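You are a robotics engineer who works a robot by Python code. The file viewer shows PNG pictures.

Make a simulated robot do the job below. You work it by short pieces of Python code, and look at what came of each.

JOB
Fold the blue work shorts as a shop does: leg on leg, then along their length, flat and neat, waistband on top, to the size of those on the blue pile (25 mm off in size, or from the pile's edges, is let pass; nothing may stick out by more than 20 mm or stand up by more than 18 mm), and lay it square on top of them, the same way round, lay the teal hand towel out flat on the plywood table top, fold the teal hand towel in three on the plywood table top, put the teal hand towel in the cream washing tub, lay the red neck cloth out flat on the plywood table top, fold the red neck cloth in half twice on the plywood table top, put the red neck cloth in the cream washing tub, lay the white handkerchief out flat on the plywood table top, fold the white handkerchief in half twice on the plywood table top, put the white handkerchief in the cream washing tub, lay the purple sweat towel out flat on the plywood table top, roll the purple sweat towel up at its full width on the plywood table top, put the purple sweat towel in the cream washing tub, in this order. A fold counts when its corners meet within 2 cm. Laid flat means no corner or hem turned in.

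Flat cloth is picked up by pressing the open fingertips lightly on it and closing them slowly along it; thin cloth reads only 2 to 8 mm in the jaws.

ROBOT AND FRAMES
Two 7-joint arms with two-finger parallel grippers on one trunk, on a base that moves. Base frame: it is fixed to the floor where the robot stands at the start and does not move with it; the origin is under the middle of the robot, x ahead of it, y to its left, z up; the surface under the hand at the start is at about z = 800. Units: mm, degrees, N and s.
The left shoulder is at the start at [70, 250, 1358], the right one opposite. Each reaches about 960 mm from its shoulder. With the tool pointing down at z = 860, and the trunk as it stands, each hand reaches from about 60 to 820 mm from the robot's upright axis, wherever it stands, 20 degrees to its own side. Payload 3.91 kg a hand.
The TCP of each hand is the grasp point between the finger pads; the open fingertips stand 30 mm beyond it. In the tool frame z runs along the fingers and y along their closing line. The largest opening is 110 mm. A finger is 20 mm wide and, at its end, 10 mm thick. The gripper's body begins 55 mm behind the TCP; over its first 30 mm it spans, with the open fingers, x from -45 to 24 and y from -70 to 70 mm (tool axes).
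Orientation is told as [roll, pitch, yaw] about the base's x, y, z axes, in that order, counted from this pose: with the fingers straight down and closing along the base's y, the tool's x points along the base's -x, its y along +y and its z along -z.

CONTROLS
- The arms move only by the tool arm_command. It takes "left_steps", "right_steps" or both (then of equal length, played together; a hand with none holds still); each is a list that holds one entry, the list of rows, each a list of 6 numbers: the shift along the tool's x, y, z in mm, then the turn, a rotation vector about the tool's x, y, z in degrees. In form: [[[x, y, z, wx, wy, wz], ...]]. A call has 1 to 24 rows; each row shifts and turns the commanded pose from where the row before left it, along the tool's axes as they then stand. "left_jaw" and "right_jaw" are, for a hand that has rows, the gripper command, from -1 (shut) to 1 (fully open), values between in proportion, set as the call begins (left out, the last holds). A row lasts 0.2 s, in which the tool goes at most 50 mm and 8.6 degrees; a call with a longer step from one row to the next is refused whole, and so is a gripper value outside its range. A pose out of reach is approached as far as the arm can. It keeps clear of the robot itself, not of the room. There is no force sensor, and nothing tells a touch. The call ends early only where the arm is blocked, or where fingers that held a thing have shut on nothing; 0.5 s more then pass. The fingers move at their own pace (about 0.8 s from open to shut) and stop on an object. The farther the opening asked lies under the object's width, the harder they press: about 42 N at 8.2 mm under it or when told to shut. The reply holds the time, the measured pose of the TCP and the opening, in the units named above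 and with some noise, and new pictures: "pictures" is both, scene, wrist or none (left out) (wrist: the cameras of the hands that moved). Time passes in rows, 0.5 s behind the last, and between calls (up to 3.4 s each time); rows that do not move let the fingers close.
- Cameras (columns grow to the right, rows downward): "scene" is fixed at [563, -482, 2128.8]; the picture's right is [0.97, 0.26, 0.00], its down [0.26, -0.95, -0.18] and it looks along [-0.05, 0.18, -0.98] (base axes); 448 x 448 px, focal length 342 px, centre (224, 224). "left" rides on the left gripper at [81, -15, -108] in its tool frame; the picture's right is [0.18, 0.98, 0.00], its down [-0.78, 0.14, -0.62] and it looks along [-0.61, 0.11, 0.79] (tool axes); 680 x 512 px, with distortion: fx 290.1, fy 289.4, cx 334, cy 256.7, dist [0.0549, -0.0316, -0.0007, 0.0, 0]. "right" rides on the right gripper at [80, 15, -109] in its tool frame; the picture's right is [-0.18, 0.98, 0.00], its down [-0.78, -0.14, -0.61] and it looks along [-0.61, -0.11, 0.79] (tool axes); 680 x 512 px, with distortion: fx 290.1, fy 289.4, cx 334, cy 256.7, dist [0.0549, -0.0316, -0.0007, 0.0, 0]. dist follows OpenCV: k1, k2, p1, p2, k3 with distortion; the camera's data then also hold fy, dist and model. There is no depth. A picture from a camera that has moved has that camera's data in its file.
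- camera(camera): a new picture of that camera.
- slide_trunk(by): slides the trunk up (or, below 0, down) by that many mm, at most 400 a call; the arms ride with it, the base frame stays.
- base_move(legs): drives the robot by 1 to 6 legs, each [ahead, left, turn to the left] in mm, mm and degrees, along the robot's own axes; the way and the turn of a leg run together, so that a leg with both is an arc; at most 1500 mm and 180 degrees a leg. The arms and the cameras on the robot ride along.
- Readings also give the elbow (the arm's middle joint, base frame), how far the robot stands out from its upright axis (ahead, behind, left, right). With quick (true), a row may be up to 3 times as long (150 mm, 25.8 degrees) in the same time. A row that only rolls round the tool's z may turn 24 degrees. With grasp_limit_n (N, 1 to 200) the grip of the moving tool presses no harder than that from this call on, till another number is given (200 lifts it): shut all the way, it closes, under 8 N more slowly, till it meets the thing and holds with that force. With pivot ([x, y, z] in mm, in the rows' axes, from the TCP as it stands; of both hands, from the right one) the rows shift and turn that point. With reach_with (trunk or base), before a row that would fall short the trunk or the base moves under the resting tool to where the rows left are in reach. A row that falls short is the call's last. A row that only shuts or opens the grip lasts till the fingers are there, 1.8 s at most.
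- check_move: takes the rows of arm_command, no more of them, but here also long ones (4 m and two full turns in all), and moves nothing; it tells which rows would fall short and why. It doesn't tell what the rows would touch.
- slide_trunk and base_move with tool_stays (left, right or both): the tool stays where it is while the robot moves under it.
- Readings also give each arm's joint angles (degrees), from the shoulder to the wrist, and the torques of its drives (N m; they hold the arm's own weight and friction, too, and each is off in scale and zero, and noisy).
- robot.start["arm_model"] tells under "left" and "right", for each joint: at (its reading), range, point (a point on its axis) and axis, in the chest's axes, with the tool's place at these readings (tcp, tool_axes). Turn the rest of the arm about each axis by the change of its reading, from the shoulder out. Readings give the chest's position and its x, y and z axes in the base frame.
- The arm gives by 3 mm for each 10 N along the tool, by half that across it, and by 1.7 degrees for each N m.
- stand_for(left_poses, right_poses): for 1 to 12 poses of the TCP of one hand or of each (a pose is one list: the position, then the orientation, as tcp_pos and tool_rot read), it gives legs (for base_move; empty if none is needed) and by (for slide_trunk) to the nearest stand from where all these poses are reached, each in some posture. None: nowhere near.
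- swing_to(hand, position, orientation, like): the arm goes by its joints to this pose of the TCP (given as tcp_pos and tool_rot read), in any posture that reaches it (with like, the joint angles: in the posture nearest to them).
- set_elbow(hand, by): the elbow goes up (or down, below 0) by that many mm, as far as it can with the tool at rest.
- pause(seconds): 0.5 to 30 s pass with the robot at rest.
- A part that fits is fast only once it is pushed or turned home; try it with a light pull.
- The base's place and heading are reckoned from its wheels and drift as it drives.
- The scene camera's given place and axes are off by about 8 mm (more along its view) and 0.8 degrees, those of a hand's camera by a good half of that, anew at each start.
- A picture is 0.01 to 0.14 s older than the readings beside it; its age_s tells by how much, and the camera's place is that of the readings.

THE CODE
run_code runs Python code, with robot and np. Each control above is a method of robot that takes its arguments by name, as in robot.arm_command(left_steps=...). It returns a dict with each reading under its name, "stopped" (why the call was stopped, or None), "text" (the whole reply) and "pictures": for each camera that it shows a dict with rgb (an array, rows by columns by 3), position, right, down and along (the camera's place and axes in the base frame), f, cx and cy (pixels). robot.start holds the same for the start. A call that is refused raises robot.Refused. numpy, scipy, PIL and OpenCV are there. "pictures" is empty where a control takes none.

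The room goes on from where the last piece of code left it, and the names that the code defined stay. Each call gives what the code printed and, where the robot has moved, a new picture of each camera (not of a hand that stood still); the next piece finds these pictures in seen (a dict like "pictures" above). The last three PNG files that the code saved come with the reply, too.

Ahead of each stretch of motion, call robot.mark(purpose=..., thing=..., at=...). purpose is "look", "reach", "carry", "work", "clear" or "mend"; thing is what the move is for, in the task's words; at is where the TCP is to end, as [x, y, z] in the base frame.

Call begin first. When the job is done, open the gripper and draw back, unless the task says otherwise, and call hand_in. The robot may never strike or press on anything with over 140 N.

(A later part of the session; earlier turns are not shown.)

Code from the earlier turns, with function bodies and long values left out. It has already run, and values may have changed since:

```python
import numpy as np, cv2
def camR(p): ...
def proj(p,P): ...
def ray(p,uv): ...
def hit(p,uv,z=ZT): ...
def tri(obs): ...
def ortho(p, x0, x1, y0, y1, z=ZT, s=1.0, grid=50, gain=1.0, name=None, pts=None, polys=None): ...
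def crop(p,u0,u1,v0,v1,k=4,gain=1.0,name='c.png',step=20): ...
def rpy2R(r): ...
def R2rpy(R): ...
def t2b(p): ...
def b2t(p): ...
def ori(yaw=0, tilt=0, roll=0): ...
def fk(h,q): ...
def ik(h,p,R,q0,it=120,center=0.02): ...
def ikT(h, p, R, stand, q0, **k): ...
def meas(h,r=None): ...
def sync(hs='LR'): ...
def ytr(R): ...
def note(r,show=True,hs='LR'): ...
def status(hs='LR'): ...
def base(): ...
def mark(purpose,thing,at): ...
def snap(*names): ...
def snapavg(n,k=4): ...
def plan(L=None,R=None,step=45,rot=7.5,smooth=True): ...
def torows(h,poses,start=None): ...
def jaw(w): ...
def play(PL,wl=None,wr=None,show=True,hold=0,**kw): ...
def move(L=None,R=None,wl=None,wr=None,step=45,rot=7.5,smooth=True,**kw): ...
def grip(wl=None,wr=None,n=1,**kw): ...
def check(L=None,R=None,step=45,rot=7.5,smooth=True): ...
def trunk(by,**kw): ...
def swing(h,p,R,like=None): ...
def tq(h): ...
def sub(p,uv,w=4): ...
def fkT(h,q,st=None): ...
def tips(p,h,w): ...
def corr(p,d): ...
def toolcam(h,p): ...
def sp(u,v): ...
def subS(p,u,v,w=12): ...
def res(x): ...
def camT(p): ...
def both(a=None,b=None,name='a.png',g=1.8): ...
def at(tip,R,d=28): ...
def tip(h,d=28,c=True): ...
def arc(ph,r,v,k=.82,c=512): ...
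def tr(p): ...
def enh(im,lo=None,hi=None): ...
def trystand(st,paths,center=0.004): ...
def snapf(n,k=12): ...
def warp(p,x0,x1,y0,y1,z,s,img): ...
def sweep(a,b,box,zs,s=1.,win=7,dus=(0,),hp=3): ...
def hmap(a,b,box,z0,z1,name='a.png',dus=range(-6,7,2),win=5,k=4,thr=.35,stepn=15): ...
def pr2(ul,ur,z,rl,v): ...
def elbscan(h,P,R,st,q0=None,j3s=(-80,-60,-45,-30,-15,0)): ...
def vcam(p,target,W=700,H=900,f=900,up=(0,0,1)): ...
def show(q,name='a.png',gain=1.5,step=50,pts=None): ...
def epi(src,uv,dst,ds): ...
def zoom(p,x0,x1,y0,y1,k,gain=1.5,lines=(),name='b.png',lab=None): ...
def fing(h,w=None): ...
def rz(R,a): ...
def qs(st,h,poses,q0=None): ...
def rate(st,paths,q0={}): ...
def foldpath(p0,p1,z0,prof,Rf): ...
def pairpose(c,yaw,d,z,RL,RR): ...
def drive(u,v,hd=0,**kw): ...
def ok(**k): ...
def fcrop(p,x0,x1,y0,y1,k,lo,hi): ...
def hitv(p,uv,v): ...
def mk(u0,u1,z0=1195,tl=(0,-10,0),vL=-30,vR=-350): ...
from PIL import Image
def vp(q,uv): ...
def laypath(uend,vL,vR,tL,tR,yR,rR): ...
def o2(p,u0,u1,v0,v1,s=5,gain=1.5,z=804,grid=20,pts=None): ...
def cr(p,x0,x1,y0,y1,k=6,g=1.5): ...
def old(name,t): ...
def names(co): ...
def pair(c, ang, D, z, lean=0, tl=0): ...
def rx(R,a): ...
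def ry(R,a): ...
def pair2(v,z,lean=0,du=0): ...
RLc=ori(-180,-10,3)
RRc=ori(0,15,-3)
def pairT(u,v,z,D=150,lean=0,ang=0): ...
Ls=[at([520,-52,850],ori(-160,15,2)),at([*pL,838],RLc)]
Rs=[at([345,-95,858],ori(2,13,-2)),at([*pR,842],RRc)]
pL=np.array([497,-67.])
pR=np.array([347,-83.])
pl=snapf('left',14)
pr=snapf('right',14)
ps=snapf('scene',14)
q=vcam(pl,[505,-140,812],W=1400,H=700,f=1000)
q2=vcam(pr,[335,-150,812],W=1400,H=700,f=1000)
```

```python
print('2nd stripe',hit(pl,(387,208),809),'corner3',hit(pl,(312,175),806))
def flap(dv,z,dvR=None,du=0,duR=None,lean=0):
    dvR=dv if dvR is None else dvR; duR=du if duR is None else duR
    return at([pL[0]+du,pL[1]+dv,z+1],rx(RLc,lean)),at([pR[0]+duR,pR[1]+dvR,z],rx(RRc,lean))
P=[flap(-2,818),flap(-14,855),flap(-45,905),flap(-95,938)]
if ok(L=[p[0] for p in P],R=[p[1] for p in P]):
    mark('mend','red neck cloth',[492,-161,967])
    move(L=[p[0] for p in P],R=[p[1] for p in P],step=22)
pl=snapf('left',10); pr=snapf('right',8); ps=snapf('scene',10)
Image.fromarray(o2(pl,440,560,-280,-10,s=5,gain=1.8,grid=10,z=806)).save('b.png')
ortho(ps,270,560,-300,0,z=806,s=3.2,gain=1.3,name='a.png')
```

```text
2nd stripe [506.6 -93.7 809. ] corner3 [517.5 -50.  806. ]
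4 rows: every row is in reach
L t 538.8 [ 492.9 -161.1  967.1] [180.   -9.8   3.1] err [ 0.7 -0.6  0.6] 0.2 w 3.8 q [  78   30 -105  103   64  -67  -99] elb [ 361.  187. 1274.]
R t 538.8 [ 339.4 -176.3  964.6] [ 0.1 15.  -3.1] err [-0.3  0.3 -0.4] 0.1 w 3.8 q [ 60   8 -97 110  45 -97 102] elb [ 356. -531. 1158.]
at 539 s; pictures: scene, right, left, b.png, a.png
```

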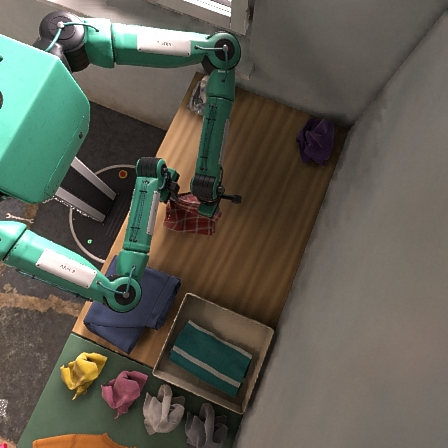

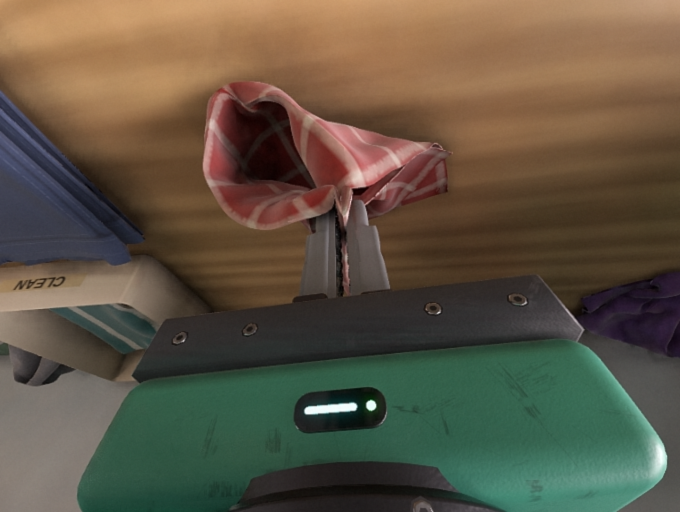

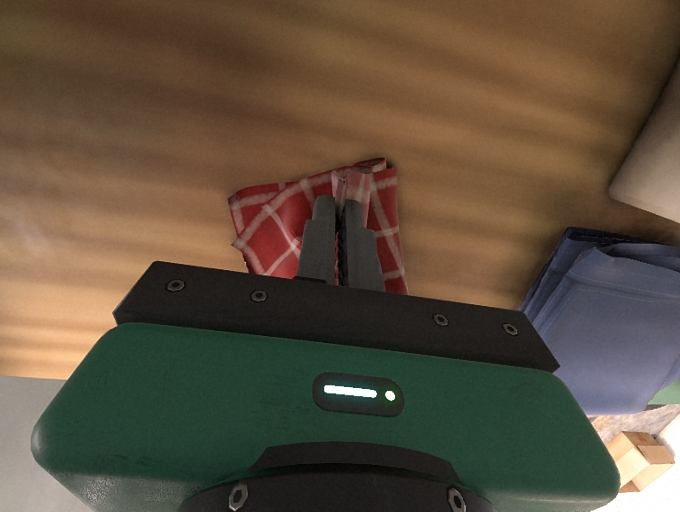

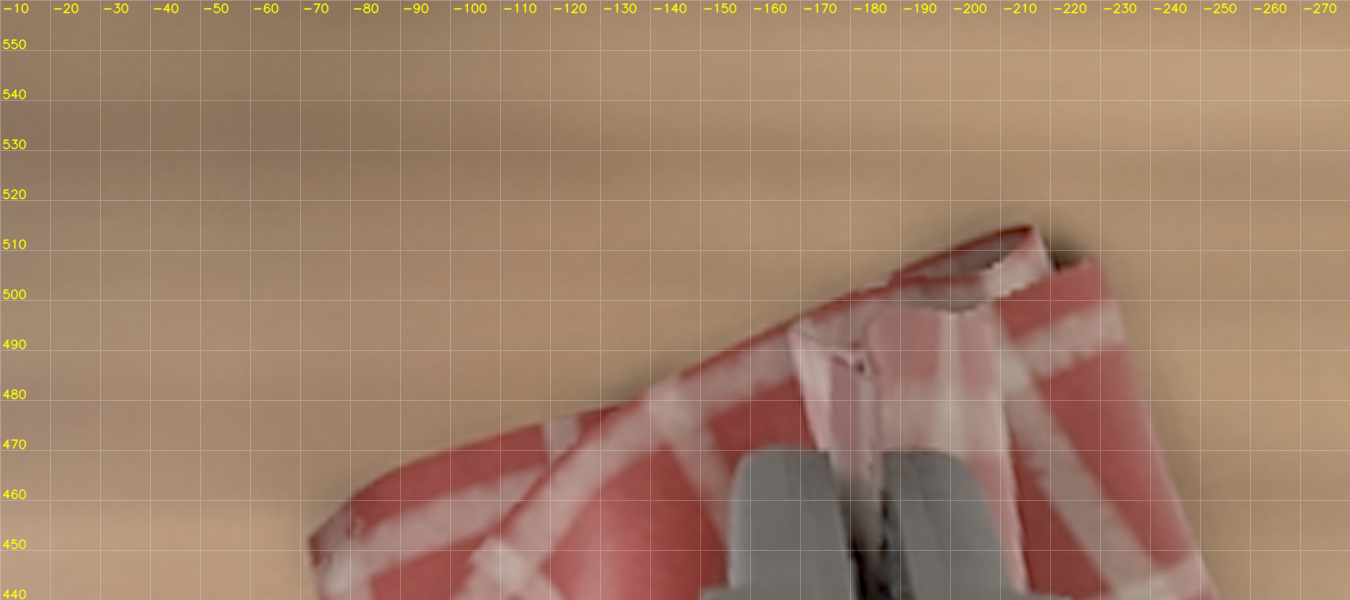

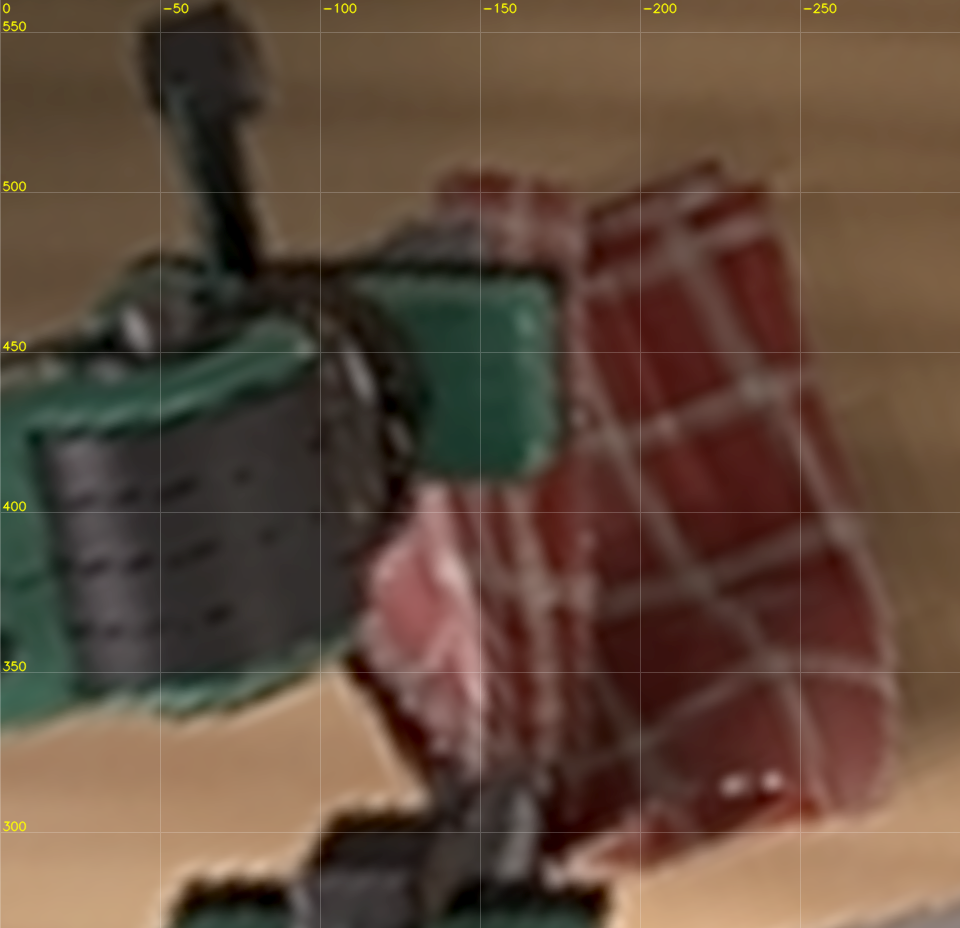

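```python
Image.fromarray(cr(pr,180,480,60,260,4,1.2)).save('a.png')
Image.fromarray(cr(pl,200,440,130,310,5,1.9)).save('b.png')
print(pr['position'],pl['position'])
print('near corner lower',hit(pr,(447,148),806),hit(pr,(447,148),830),hit(pr,(447,148),860))
print('far corner lower',hit(pr,(448,192),806),hit(pl,(228,200),806),tri([(pr,(448,192)),(pl,(228,200))]))
```

```text
[ 229.9 -161.6 1052.1] [ 553.3 -138.4 1092.9]
near corner lower [403.4 -86.9 806. ] [386.4 -94.1 830. ] [ 365.3 -103.2  860. ]
far corner lower [458.  -78.3 806. ] [450.4 -72.3 806. ] (array([453.1, -76.9, 811.9]), [3.2, 3.2])
at 539 s; pictures: a.png, b.png
```

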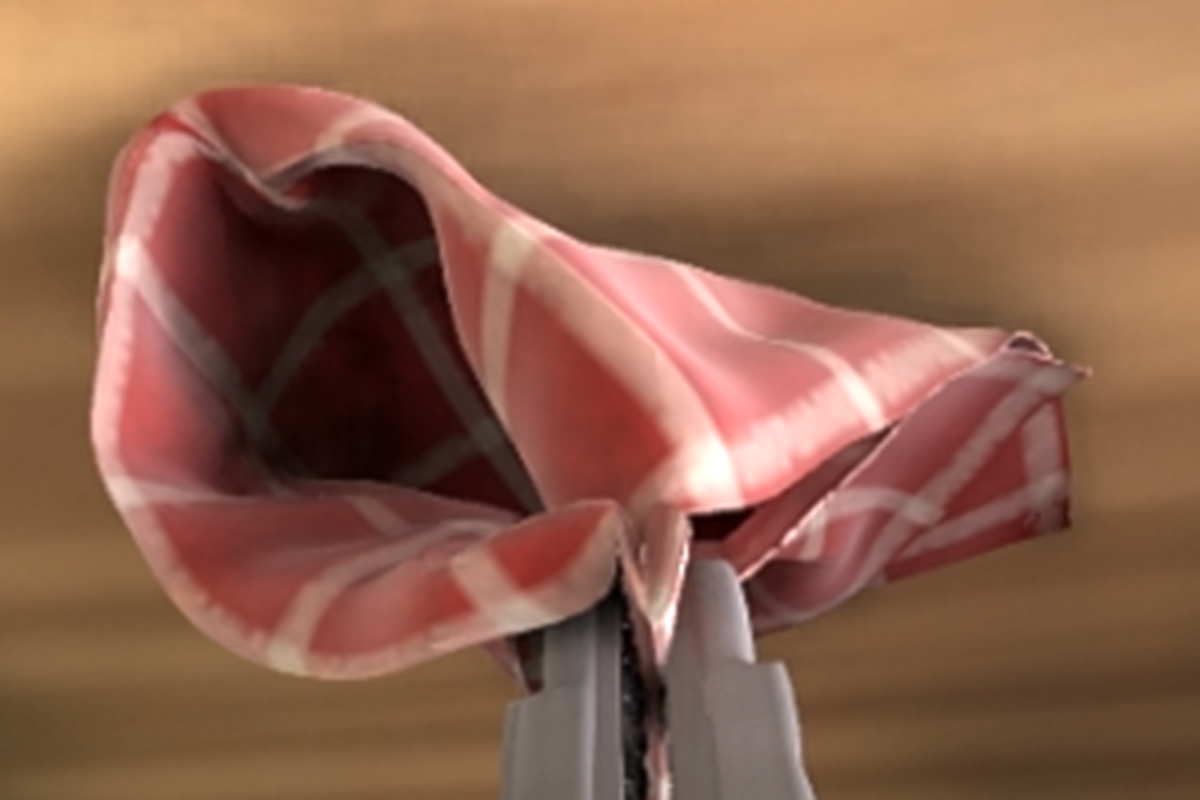

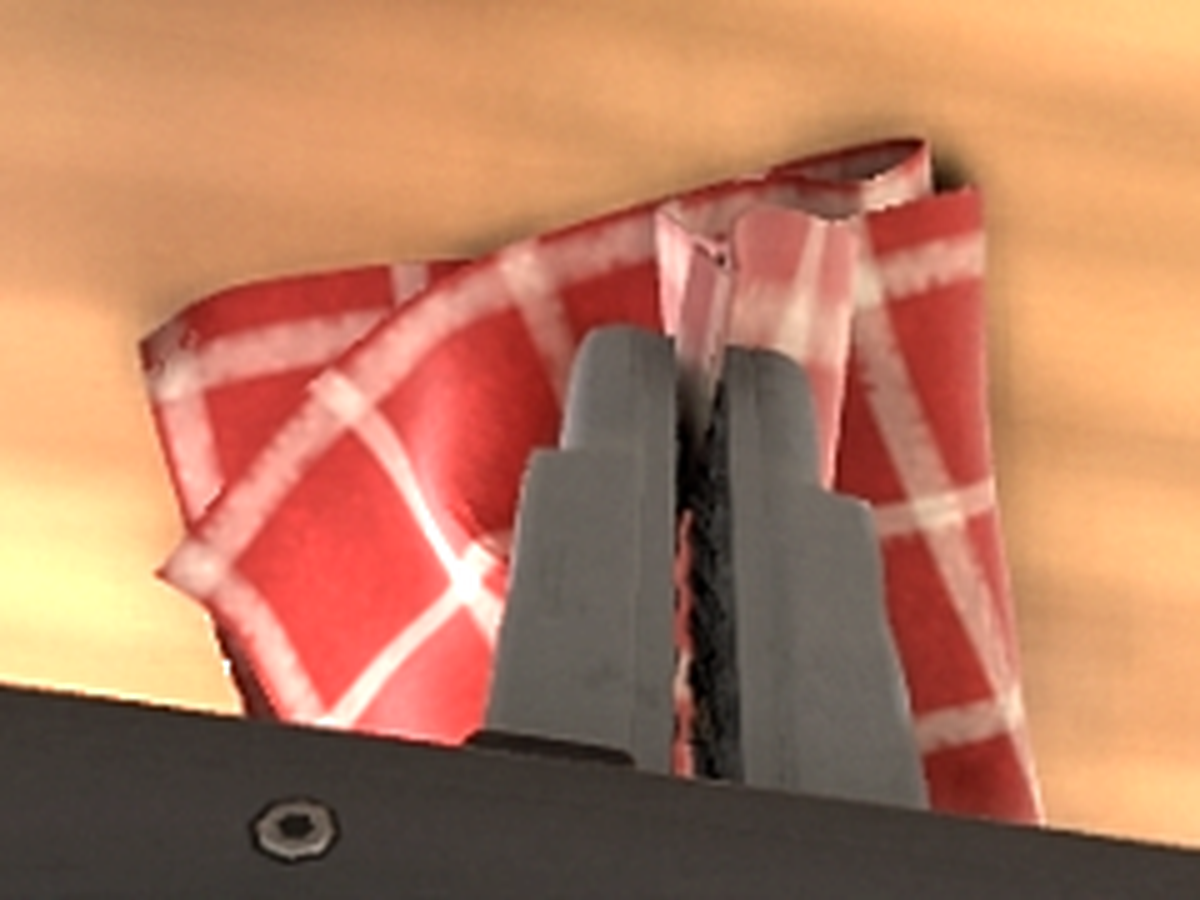

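```python
P=[flap(-72,918,du=-35),flap(-44,882,du=-66),flap(-24,852,du=-86),flap(-12,830,du=-100)]
P.append((at([pL[0]-112,pL[1]-14,838],RLc),at([pR[0]-112,pR[1]-6,813],RRc)))
if ok(L=[p[0] for p in P],R=[p[1] for p in P]):
    mark('mend','red neck cloth',[380,-80,866])
    move(L=[p[0] for p in P],R=[p[1] for p in P],step=20)
pl=snapf('left',10); pr=snapf('right',8); ps=snapf('scene',10)
Image.fromarray(cr(pl,240,600,90,300,4,1.5)).save('b.png')
ortho(ps,160,500,-330,0,z=806,s=3,gain=1.2,name='a.png')
```

```text
5 rows: every row is in reach
L t 541.3 [380.2 -79.8 866.3] [179.9  -9.8   3. ] err [ 0.  -0.2  0.8] 0.2 w 3.8 q [  66   41 -113  114   44  -61  -90] elb [ 297.  255. 1223.]
R t 541.3 [227.7 -87.3 839.2] [ 0.1 15.2 -3.2] err [-0.   0.3 -0.8] 0.3 w 3.8 q [  46   -7 -109   94   33  -92  111] elb [ 293. -426. 1081.]
at 541 s; pictures: scene, right, left, b.png, a.png
```

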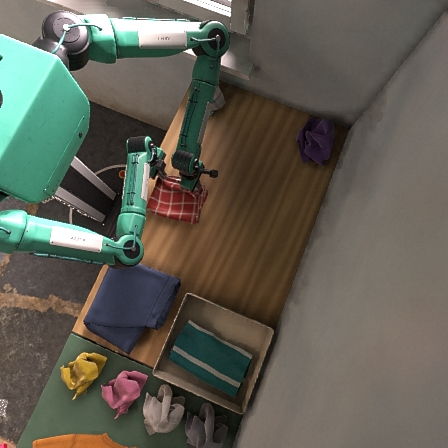

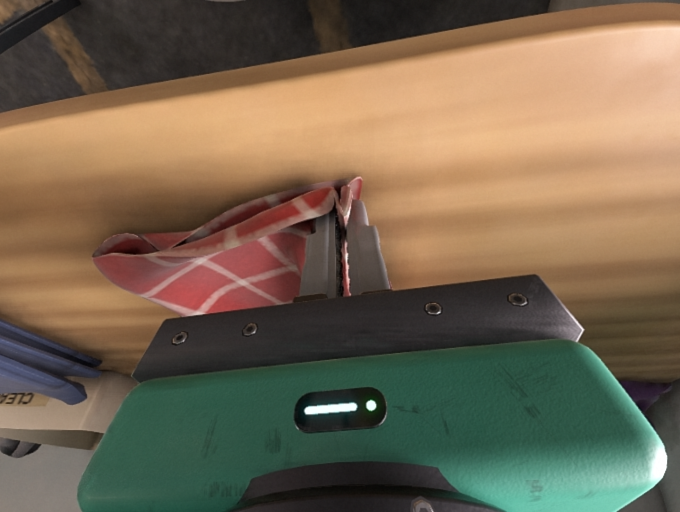

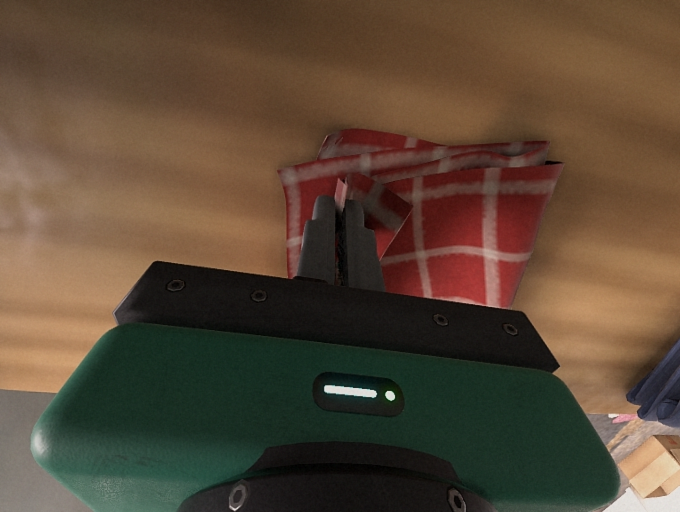

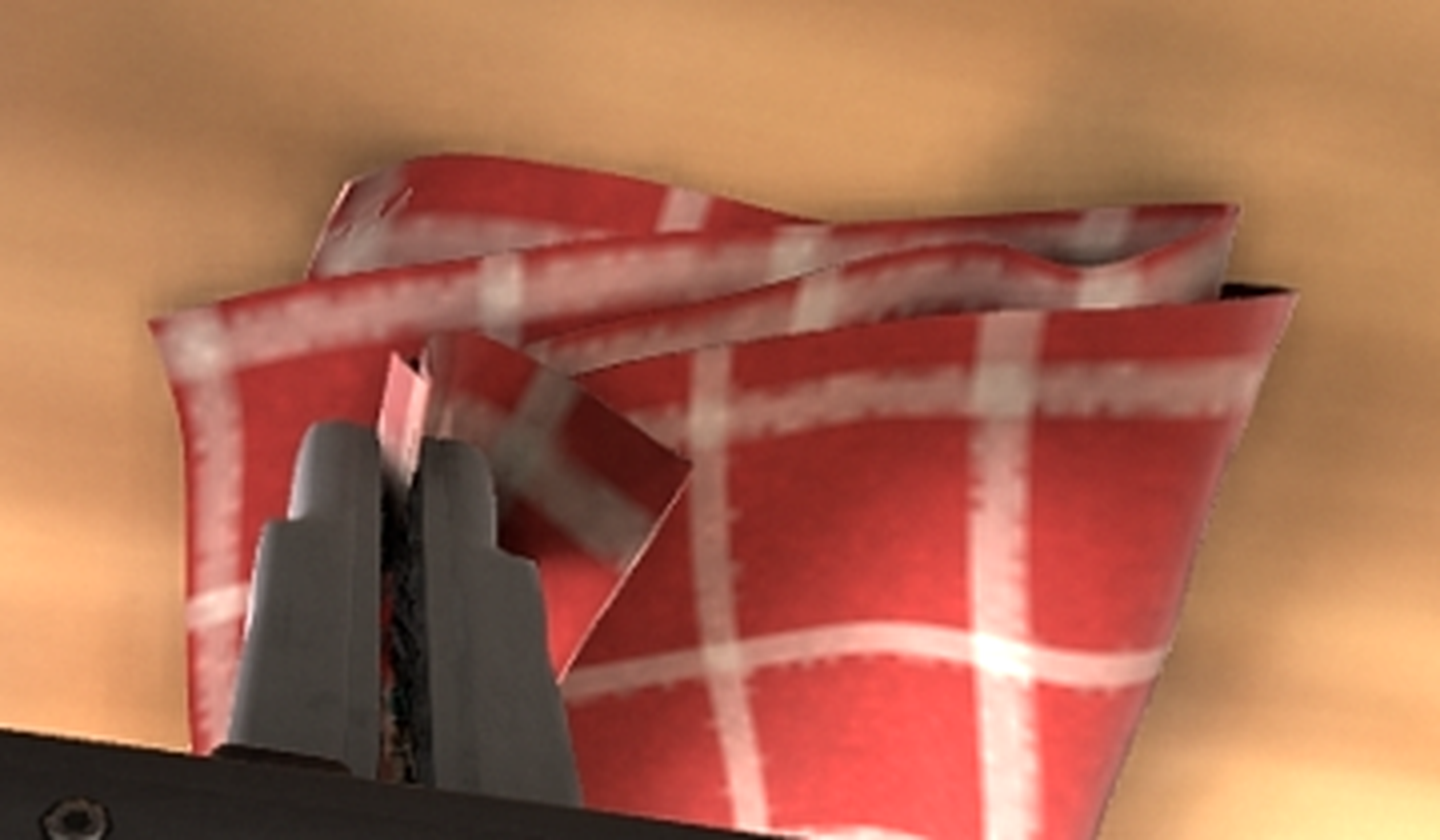

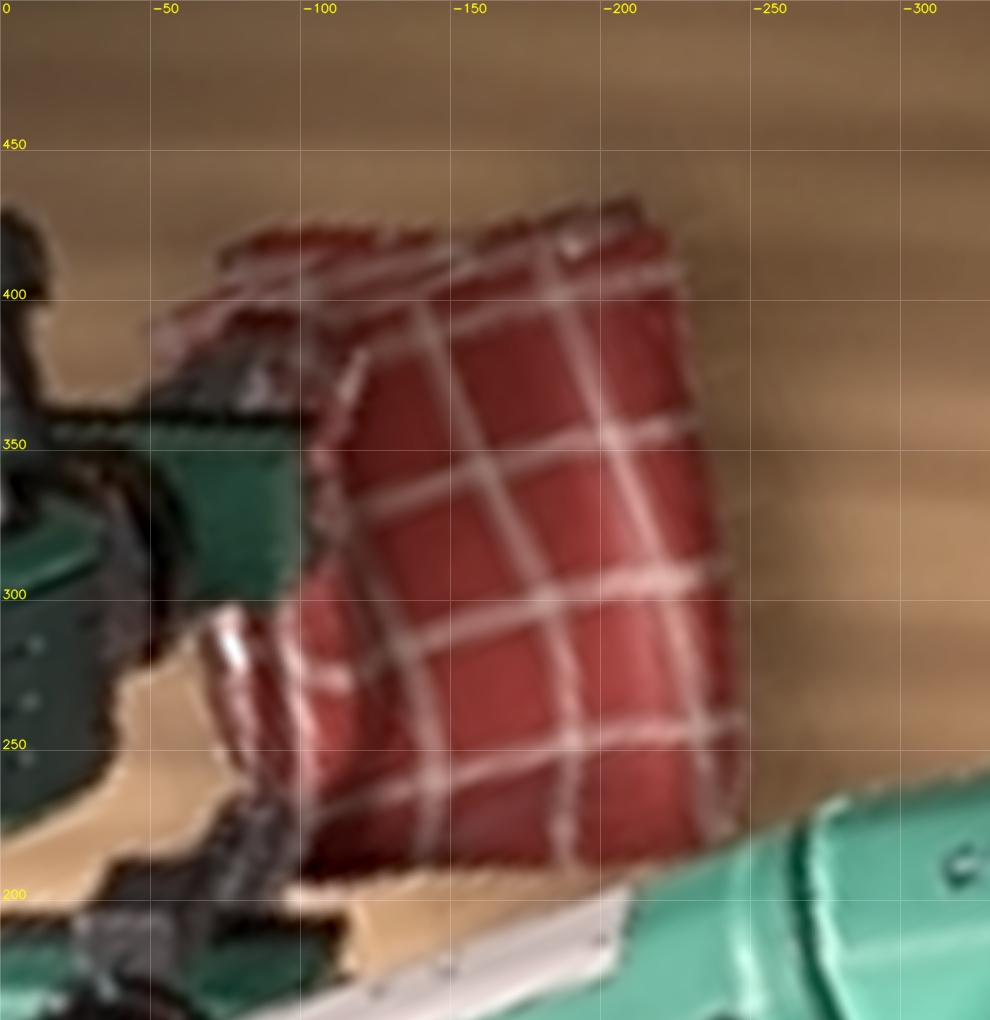

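```python
tR=tip('R').copy(); tL=tip('L').copy()
play({'R':[at([tR[0],tR[1],809],RRc)]})
play({'R':[at([tR[0],tR[1],810],RRc),at([tR[0],tR[1],819],RRc)]},wr=18)
pr=snapf('right',6)
Image.fromarray(cr(pr,260,430,130,290,6,1.2)).save('a.png')
```

```text
R t 541.8 [228.1 -86.8 835.6] [ 0.1 15.1 -3.2] err [ 0.3  0.8 -0.4] 0.3 w 3.8 q [  46   -7 -110   93   32  -91  111] elb [ 292. -425. 1080.]
R t 542.6 [227.2 -87.7 845.3] [ 0.1 15.1 -3.2] err [-0.6 -0.1 -0.7] 0.3 w 17.9 q [  47   -7 -109   94   33  -92  111] elb [ 294. -426. 1082.]
at 543 s; pictures: scene, right, a.png
```

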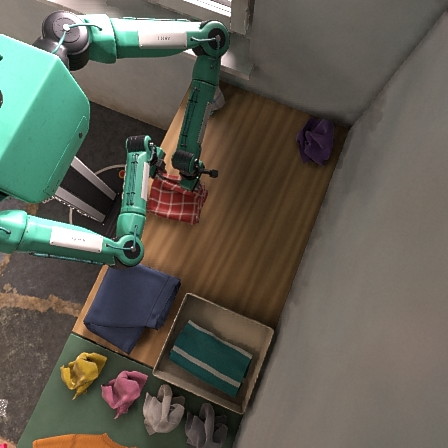

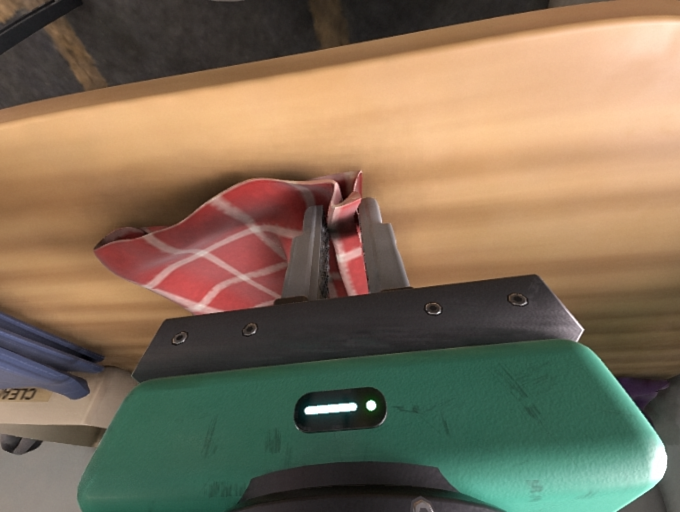

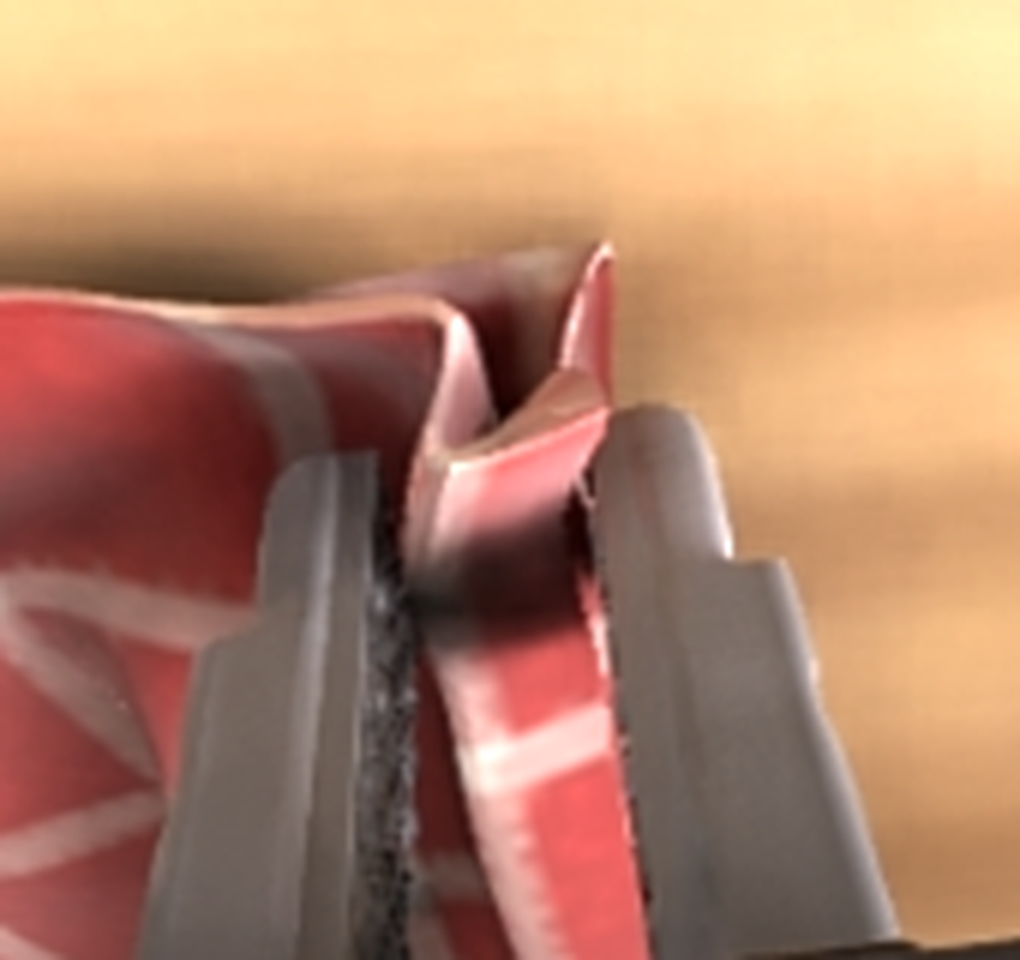

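```python
play({'R':[at([tR[0],tR[1]-1,821.5],RRc)]})
grip(wr=0,grasp_limit_n=40)
play({'R':[at([tR[0]+3,tR[1]-3,835],RRc),at([tR[0]+6,tR[1]-5,850],RRc)],'L':[at([tL[0]+3,tL[1],845],RLc),at([tL[0]+6,tL[1],852],RLc)]})
pr=snapf('right',6)
Image.fromarray(cr(pr,230,430,110,290,5,1.2)).save('a.png')
```

```text
R t 543.1 [227.8 -87.9 847.6] [ 0.1 15.1 -3.2] err [ 0.1  0.7 -0.9] 0.3 w 17.9 q [  47   -7 -109   95   33  -93  111] elb [ 294. -426. 1082.]
R t 543.9 [227.4 -88.2 848.1] [ 0.1 15.4 -3.2] err [-0.4  0.4 -0.4] 0.5 w 2.9 q [  47   -7 -109   95   33  -93  111] elb [ 294. -426. 1082.]
R t 544.8 [232.9 -92.5 876.3] [ 0.  15.4 -3.2] err [-0.9  0.1 -0.7] 0.5 w 2.9 q [  49   -6 -107   99   35  -96  112] elb [ 306. -431. 1094.]
L t 544.8 [386.4 -80.6 879.8] [180.   -9.8   3.1] err [ 0.3 -1.   0.3] 0.2 w 3.8 q [  68   41 -112  114   46  -62  -91] elb [ 299.  257. 1232.]
at 545 s; pictures: scene, right, left, a.png
```

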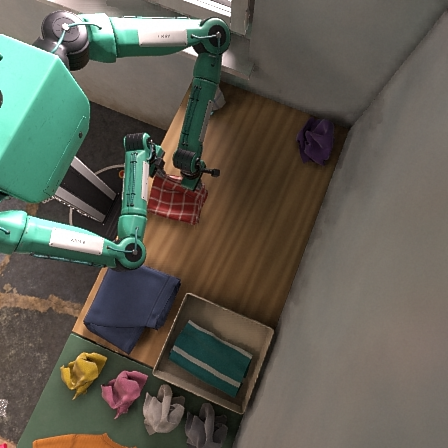

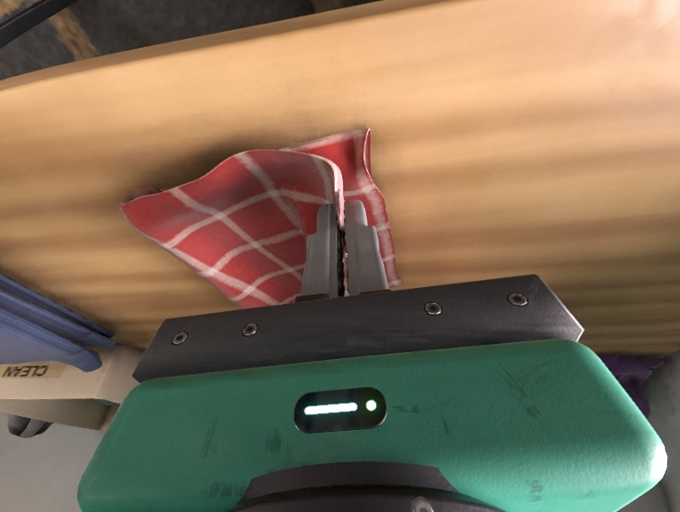

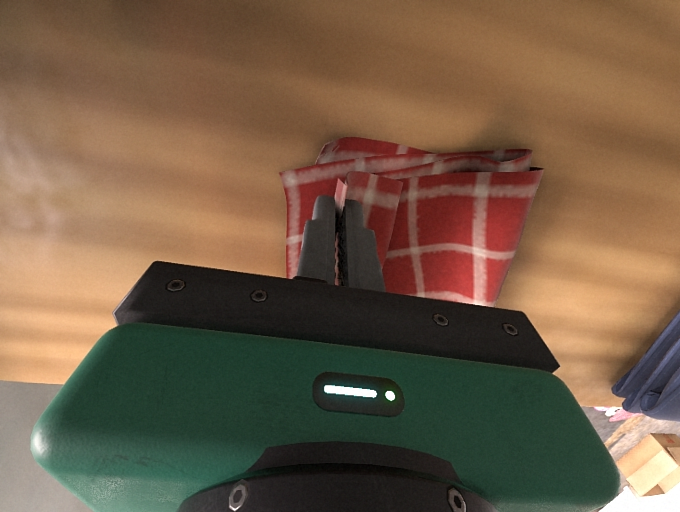

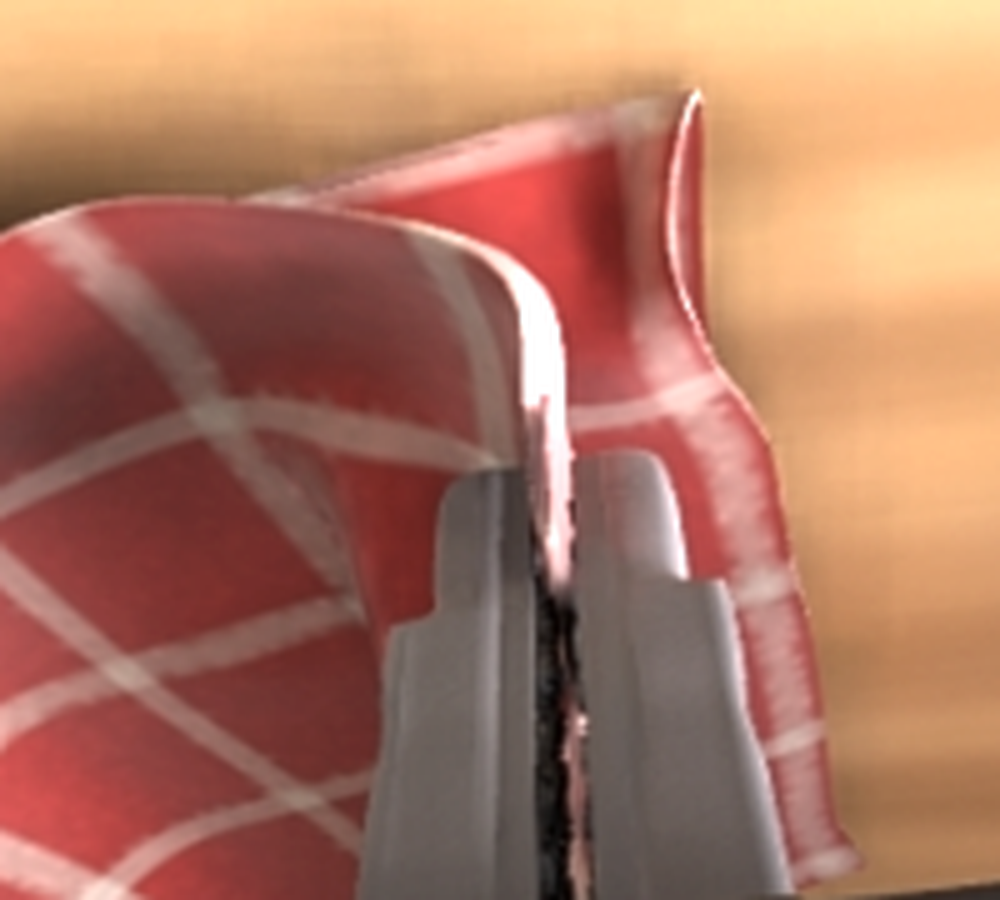

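```python
def pe(u,v,z,lean=0,dz=0,dv=0,D=152):
    return at([u+D/2,v+2,z],rx(RLc,lean)),at([u-D/2,v-2+dv,z+dz],rx(RRc,lean))
up=[pe(335,-135,925,dz=5),pe(385,-215,1040,dz=8),pe(430,-290,1150,dz=8),pe(440,-345,1215,dz=8)]
dn=[pe(438,-305,1185,dz=8),pe(432,-215,1105,dz=8),pe(428,-100,985,dz=7,dv=3),pe(425,-10,880,dz=5,dv=6),pe(425,30,832,dz=4,dv=8),pe(425,45,815,dz=4,dv=8)]
print(ok(L=[p[0] for p in up+dn],R=[p[1] for p in up+dn]))
if ok(L=[p[0] for p in up],R=[p[1] for p in up]):
    mark('mend','red neck cloth',[511,-342,1243])
    move(L=[p[0] for p in up],R=[p[1] for p in up],step=32)
pl=snapf('left',3); pr=snapf('right',3); ps=snapf('scene',3)
Image.fromarray(np.hstack([cr(pl,200,480,20,280,2,1.6),cr(pr,200,480,20,280,2,1.2)])).save('b.png')
```

```text
24 rows: right hand would fall short: row 23, 24 (row 23: the arm would meet the robot's body; short by 22.0 mm and 0.0 degrees; no clear posture reaches the last pose from here; it does with the base 71.0 mm ahead and 71.0 to the left; with reach_with the robot looks for a place from which the rows are in reach)
False
11 rows: every row is in reach
L t 548.9 [ 511.6 -344.4 1243.3] [179.9 -10.    3. ] err [ 0.5 -2.8  0.8] 0.1 w 3.5 q [ 97   6 -87  89  87 -89 -97] elb [ 408.   32. 1407.]
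R t 548.9 [ 353.9 -347.2 1249.3] [ 0.1 15.2 -3. ] err [-2.8 -1.6 -0.7] 0.2 w 2.9 q [  97   34  -82  134   88 -100   99] elb [ 350. -701. 1404.]
at 550 s; pictures: scene, right, left, b.png
```

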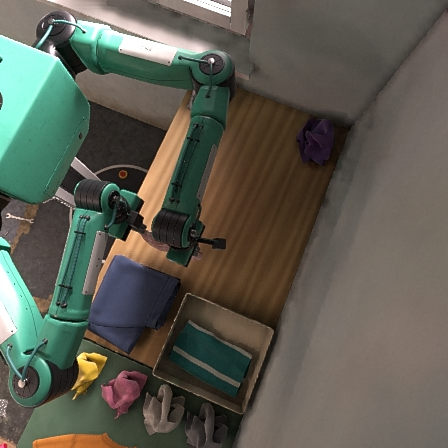

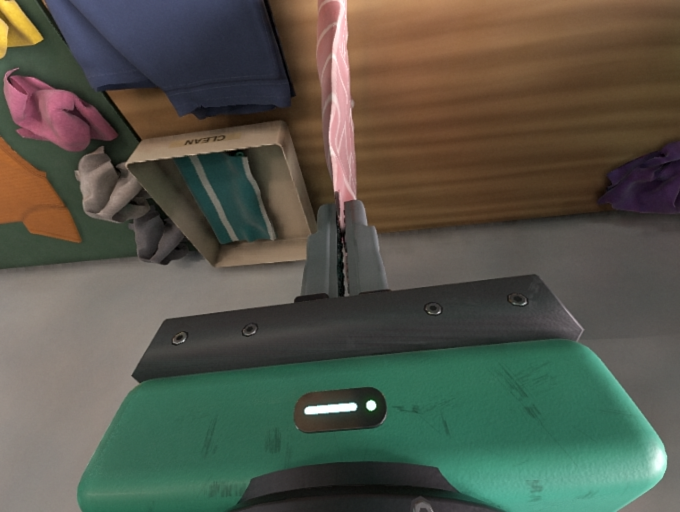

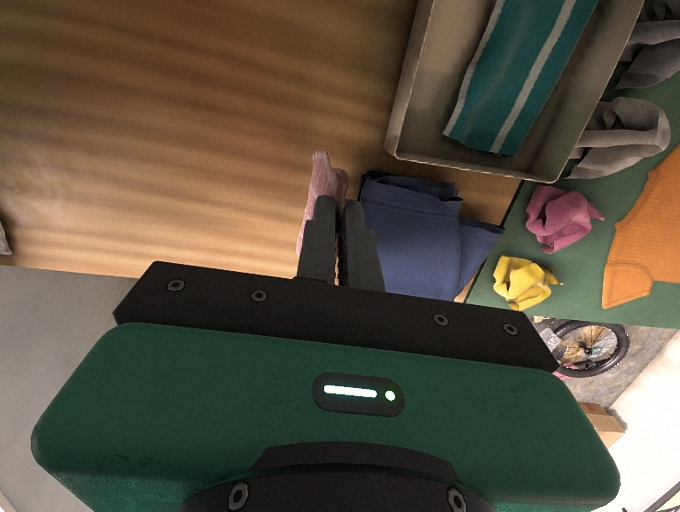

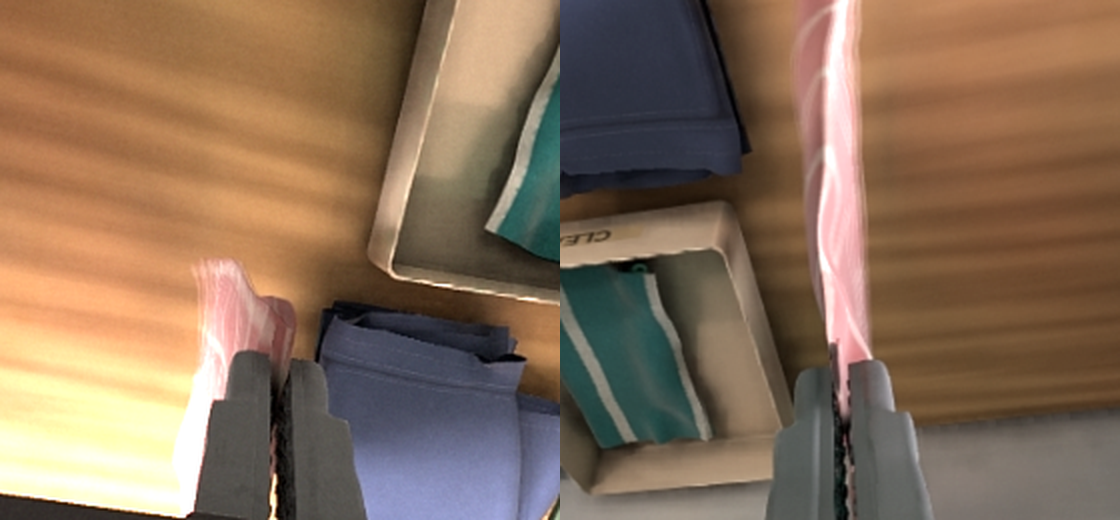

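```python
def mk(u,ve):
    return [pe(u+5,-385,1205,dz=8),pe(u+4,-350,1172,dz=8),pe(u+2,-255,1090,dz=8),pe(u,-140,980,dz=7,dv=3),pe(u,ve-55,878,dz=5,dv=6),pe(u,ve-15,832,dz=4,dv=8),pe(u,ve,815,dz=4,dv=8)]
for u_,ve in [(435,20),(450,20),(435,5)]:
    dn=mk(u_,ve)
    good=ok(L=[p[0] for p in dn],R=[p[1] for p in dn])
    if good: break
print(u_,ve,good)
if good:
    mark('mend','red neck cloth',[u_+71,ve+3,843])
    move(L=[p[0] for p in dn],R=[p[1] for p in dn],step=30)
pl=snapf('left',8); pr=snapf('right',6); ps=snapf('scene',8)
ortho(ps,270,620,-420,100,z=806,s=2.4,gain=1.3,name='a.png')
Image.fromarray(cr(pl,280,680,100,330,3,1.7)).save('b.png')
```

```text
14 rows: right hand would fall short: row 14 (row 14: the arm would meet the robot's body; short by 36.0 mm and 0.0 degrees; the last pose is in reach with the trunk moved by -150.0 mm; with reach_with the robot looks for a place from which the rows are in reach)
14 rows: right hand would fall short: row 14 (row 14: the arm would meet the robot's body; short by 33.0 mm and 0.0 degrees; the last pose is in reach with the trunk moved by -150.0 mm; with reach_with the robot looks for a place from which the rows are in reach)
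14 rows: right hand would fall short: row 14 (row 14: the arm would meet the robot's body; short by 18.0 mm and 0.0 degrees; the last pose is in reach with the trunk moved by -100.0 mm; with reach_with the robot looks for a place from which the rows are in reach)
435 5 False
at 551 s; pictures: scene, a.png, b.png
```

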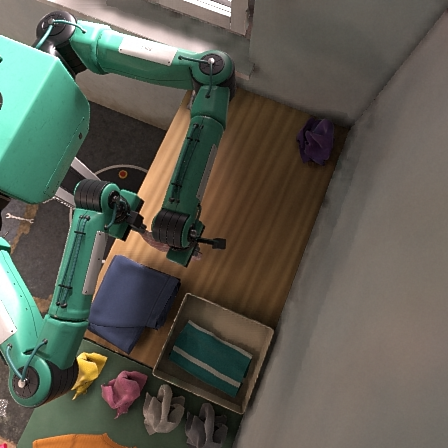

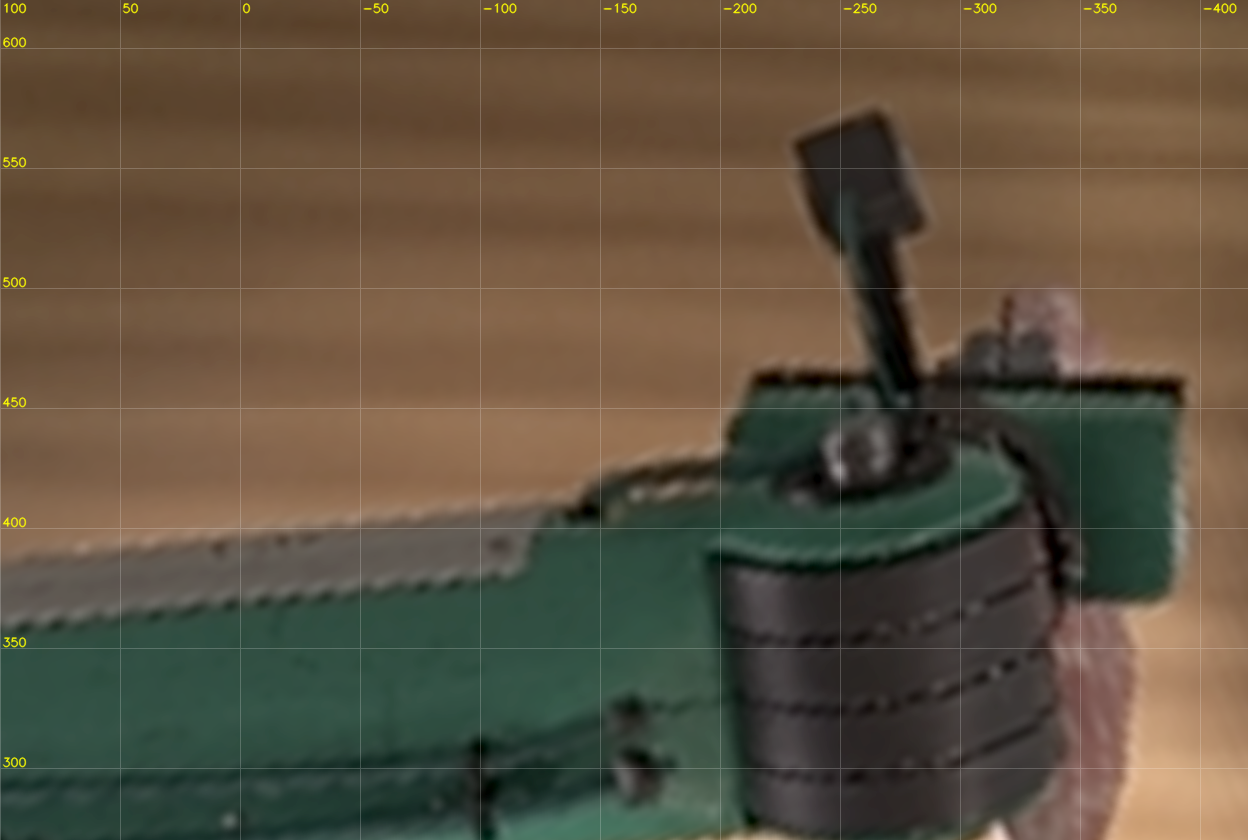

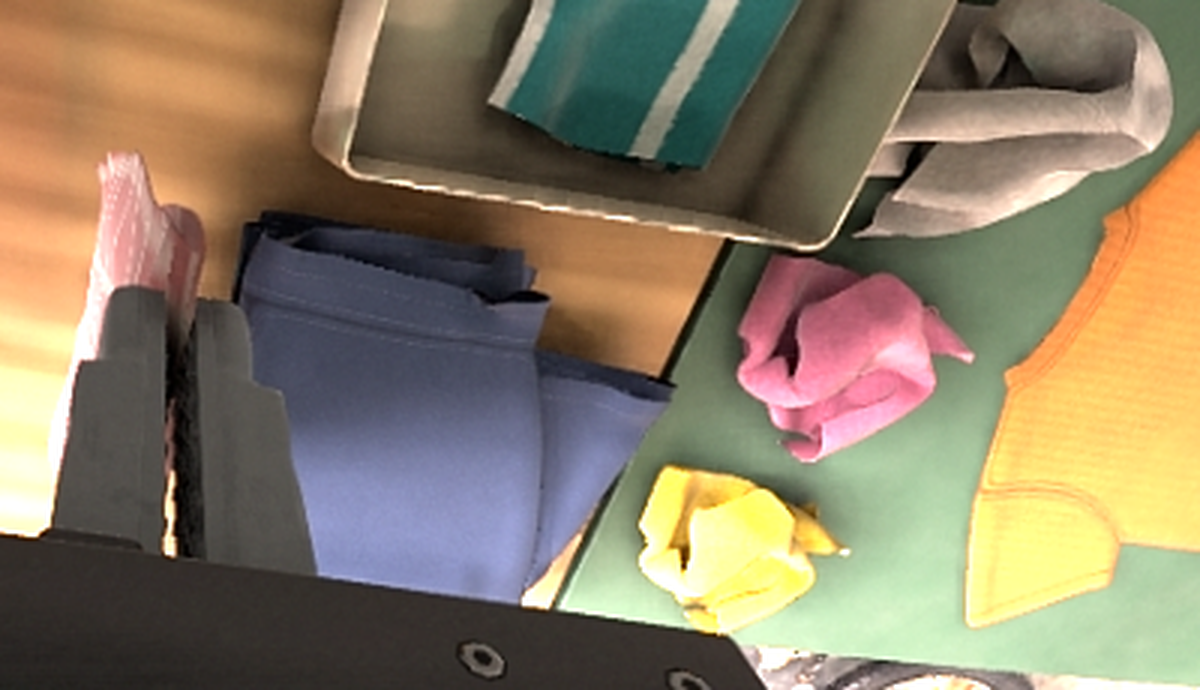

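```python
def mk(u,ve,ln):
    return [pe(u+5,-385,1205,dz=8),pe(u+4,-352,1172,dz=8),pe(u+2,-260,1088,dz=8),pe(u,-145,978,ln/3,dz=7,dv=3),pe(u,ve-55,876,ln*.8,dz=5,dv=6),pe(u,ve-15,832,ln,dz=4,dv=8),pe(u,ve,815,ln,dz=4,dv=8)]
for u_,ve,ln in [(435,12,7),(435,10,9),(435,0,9)]:
    dn=mk(u_,ve,ln)
    good=ok(L=[p[0] for p in dn],R=[p[1] for p in dn])
    if good: break
print(u_,ve,ln,good)
if good:
    mark('mend','red neck cloth',[u_+71,ve,843])
    move(L=[p[0] for p in dn],R=[p[1] for p in dn],step=30)
pl=snapf('left',8); pr=snapf('right',6); ps=snapf('scene',8)
ortho(ps,270,620,-420,100,z=806,s=2.4,gain=1.3,name='a.png')
Image.fromarray(cr(pl,280,680,100,330,3,1.7)).save('b.png')
```

```text
14 rows: every row is in reach
435 12 7 True
L t 556.1 [506.7  11.8 843.3] [179.9 -10.   -3.8] err [ 0.6 -0.2  0.8] 0.2 w 3.5 q [  69   41 -111   92   56  -56 -113] elb [ 302.  256. 1239.]
R t 556.1 [350.9  16.8 845.7] [-0.3 15.3  3.8] err [-0.8  0.7 -0.3] 0.5 w 2.9 q [  58  -19 -111   68   47  -71  103] elb [ 322. -345. 1154.]
at 556 s; pictures: scene, right, left, a.png, b.png
```

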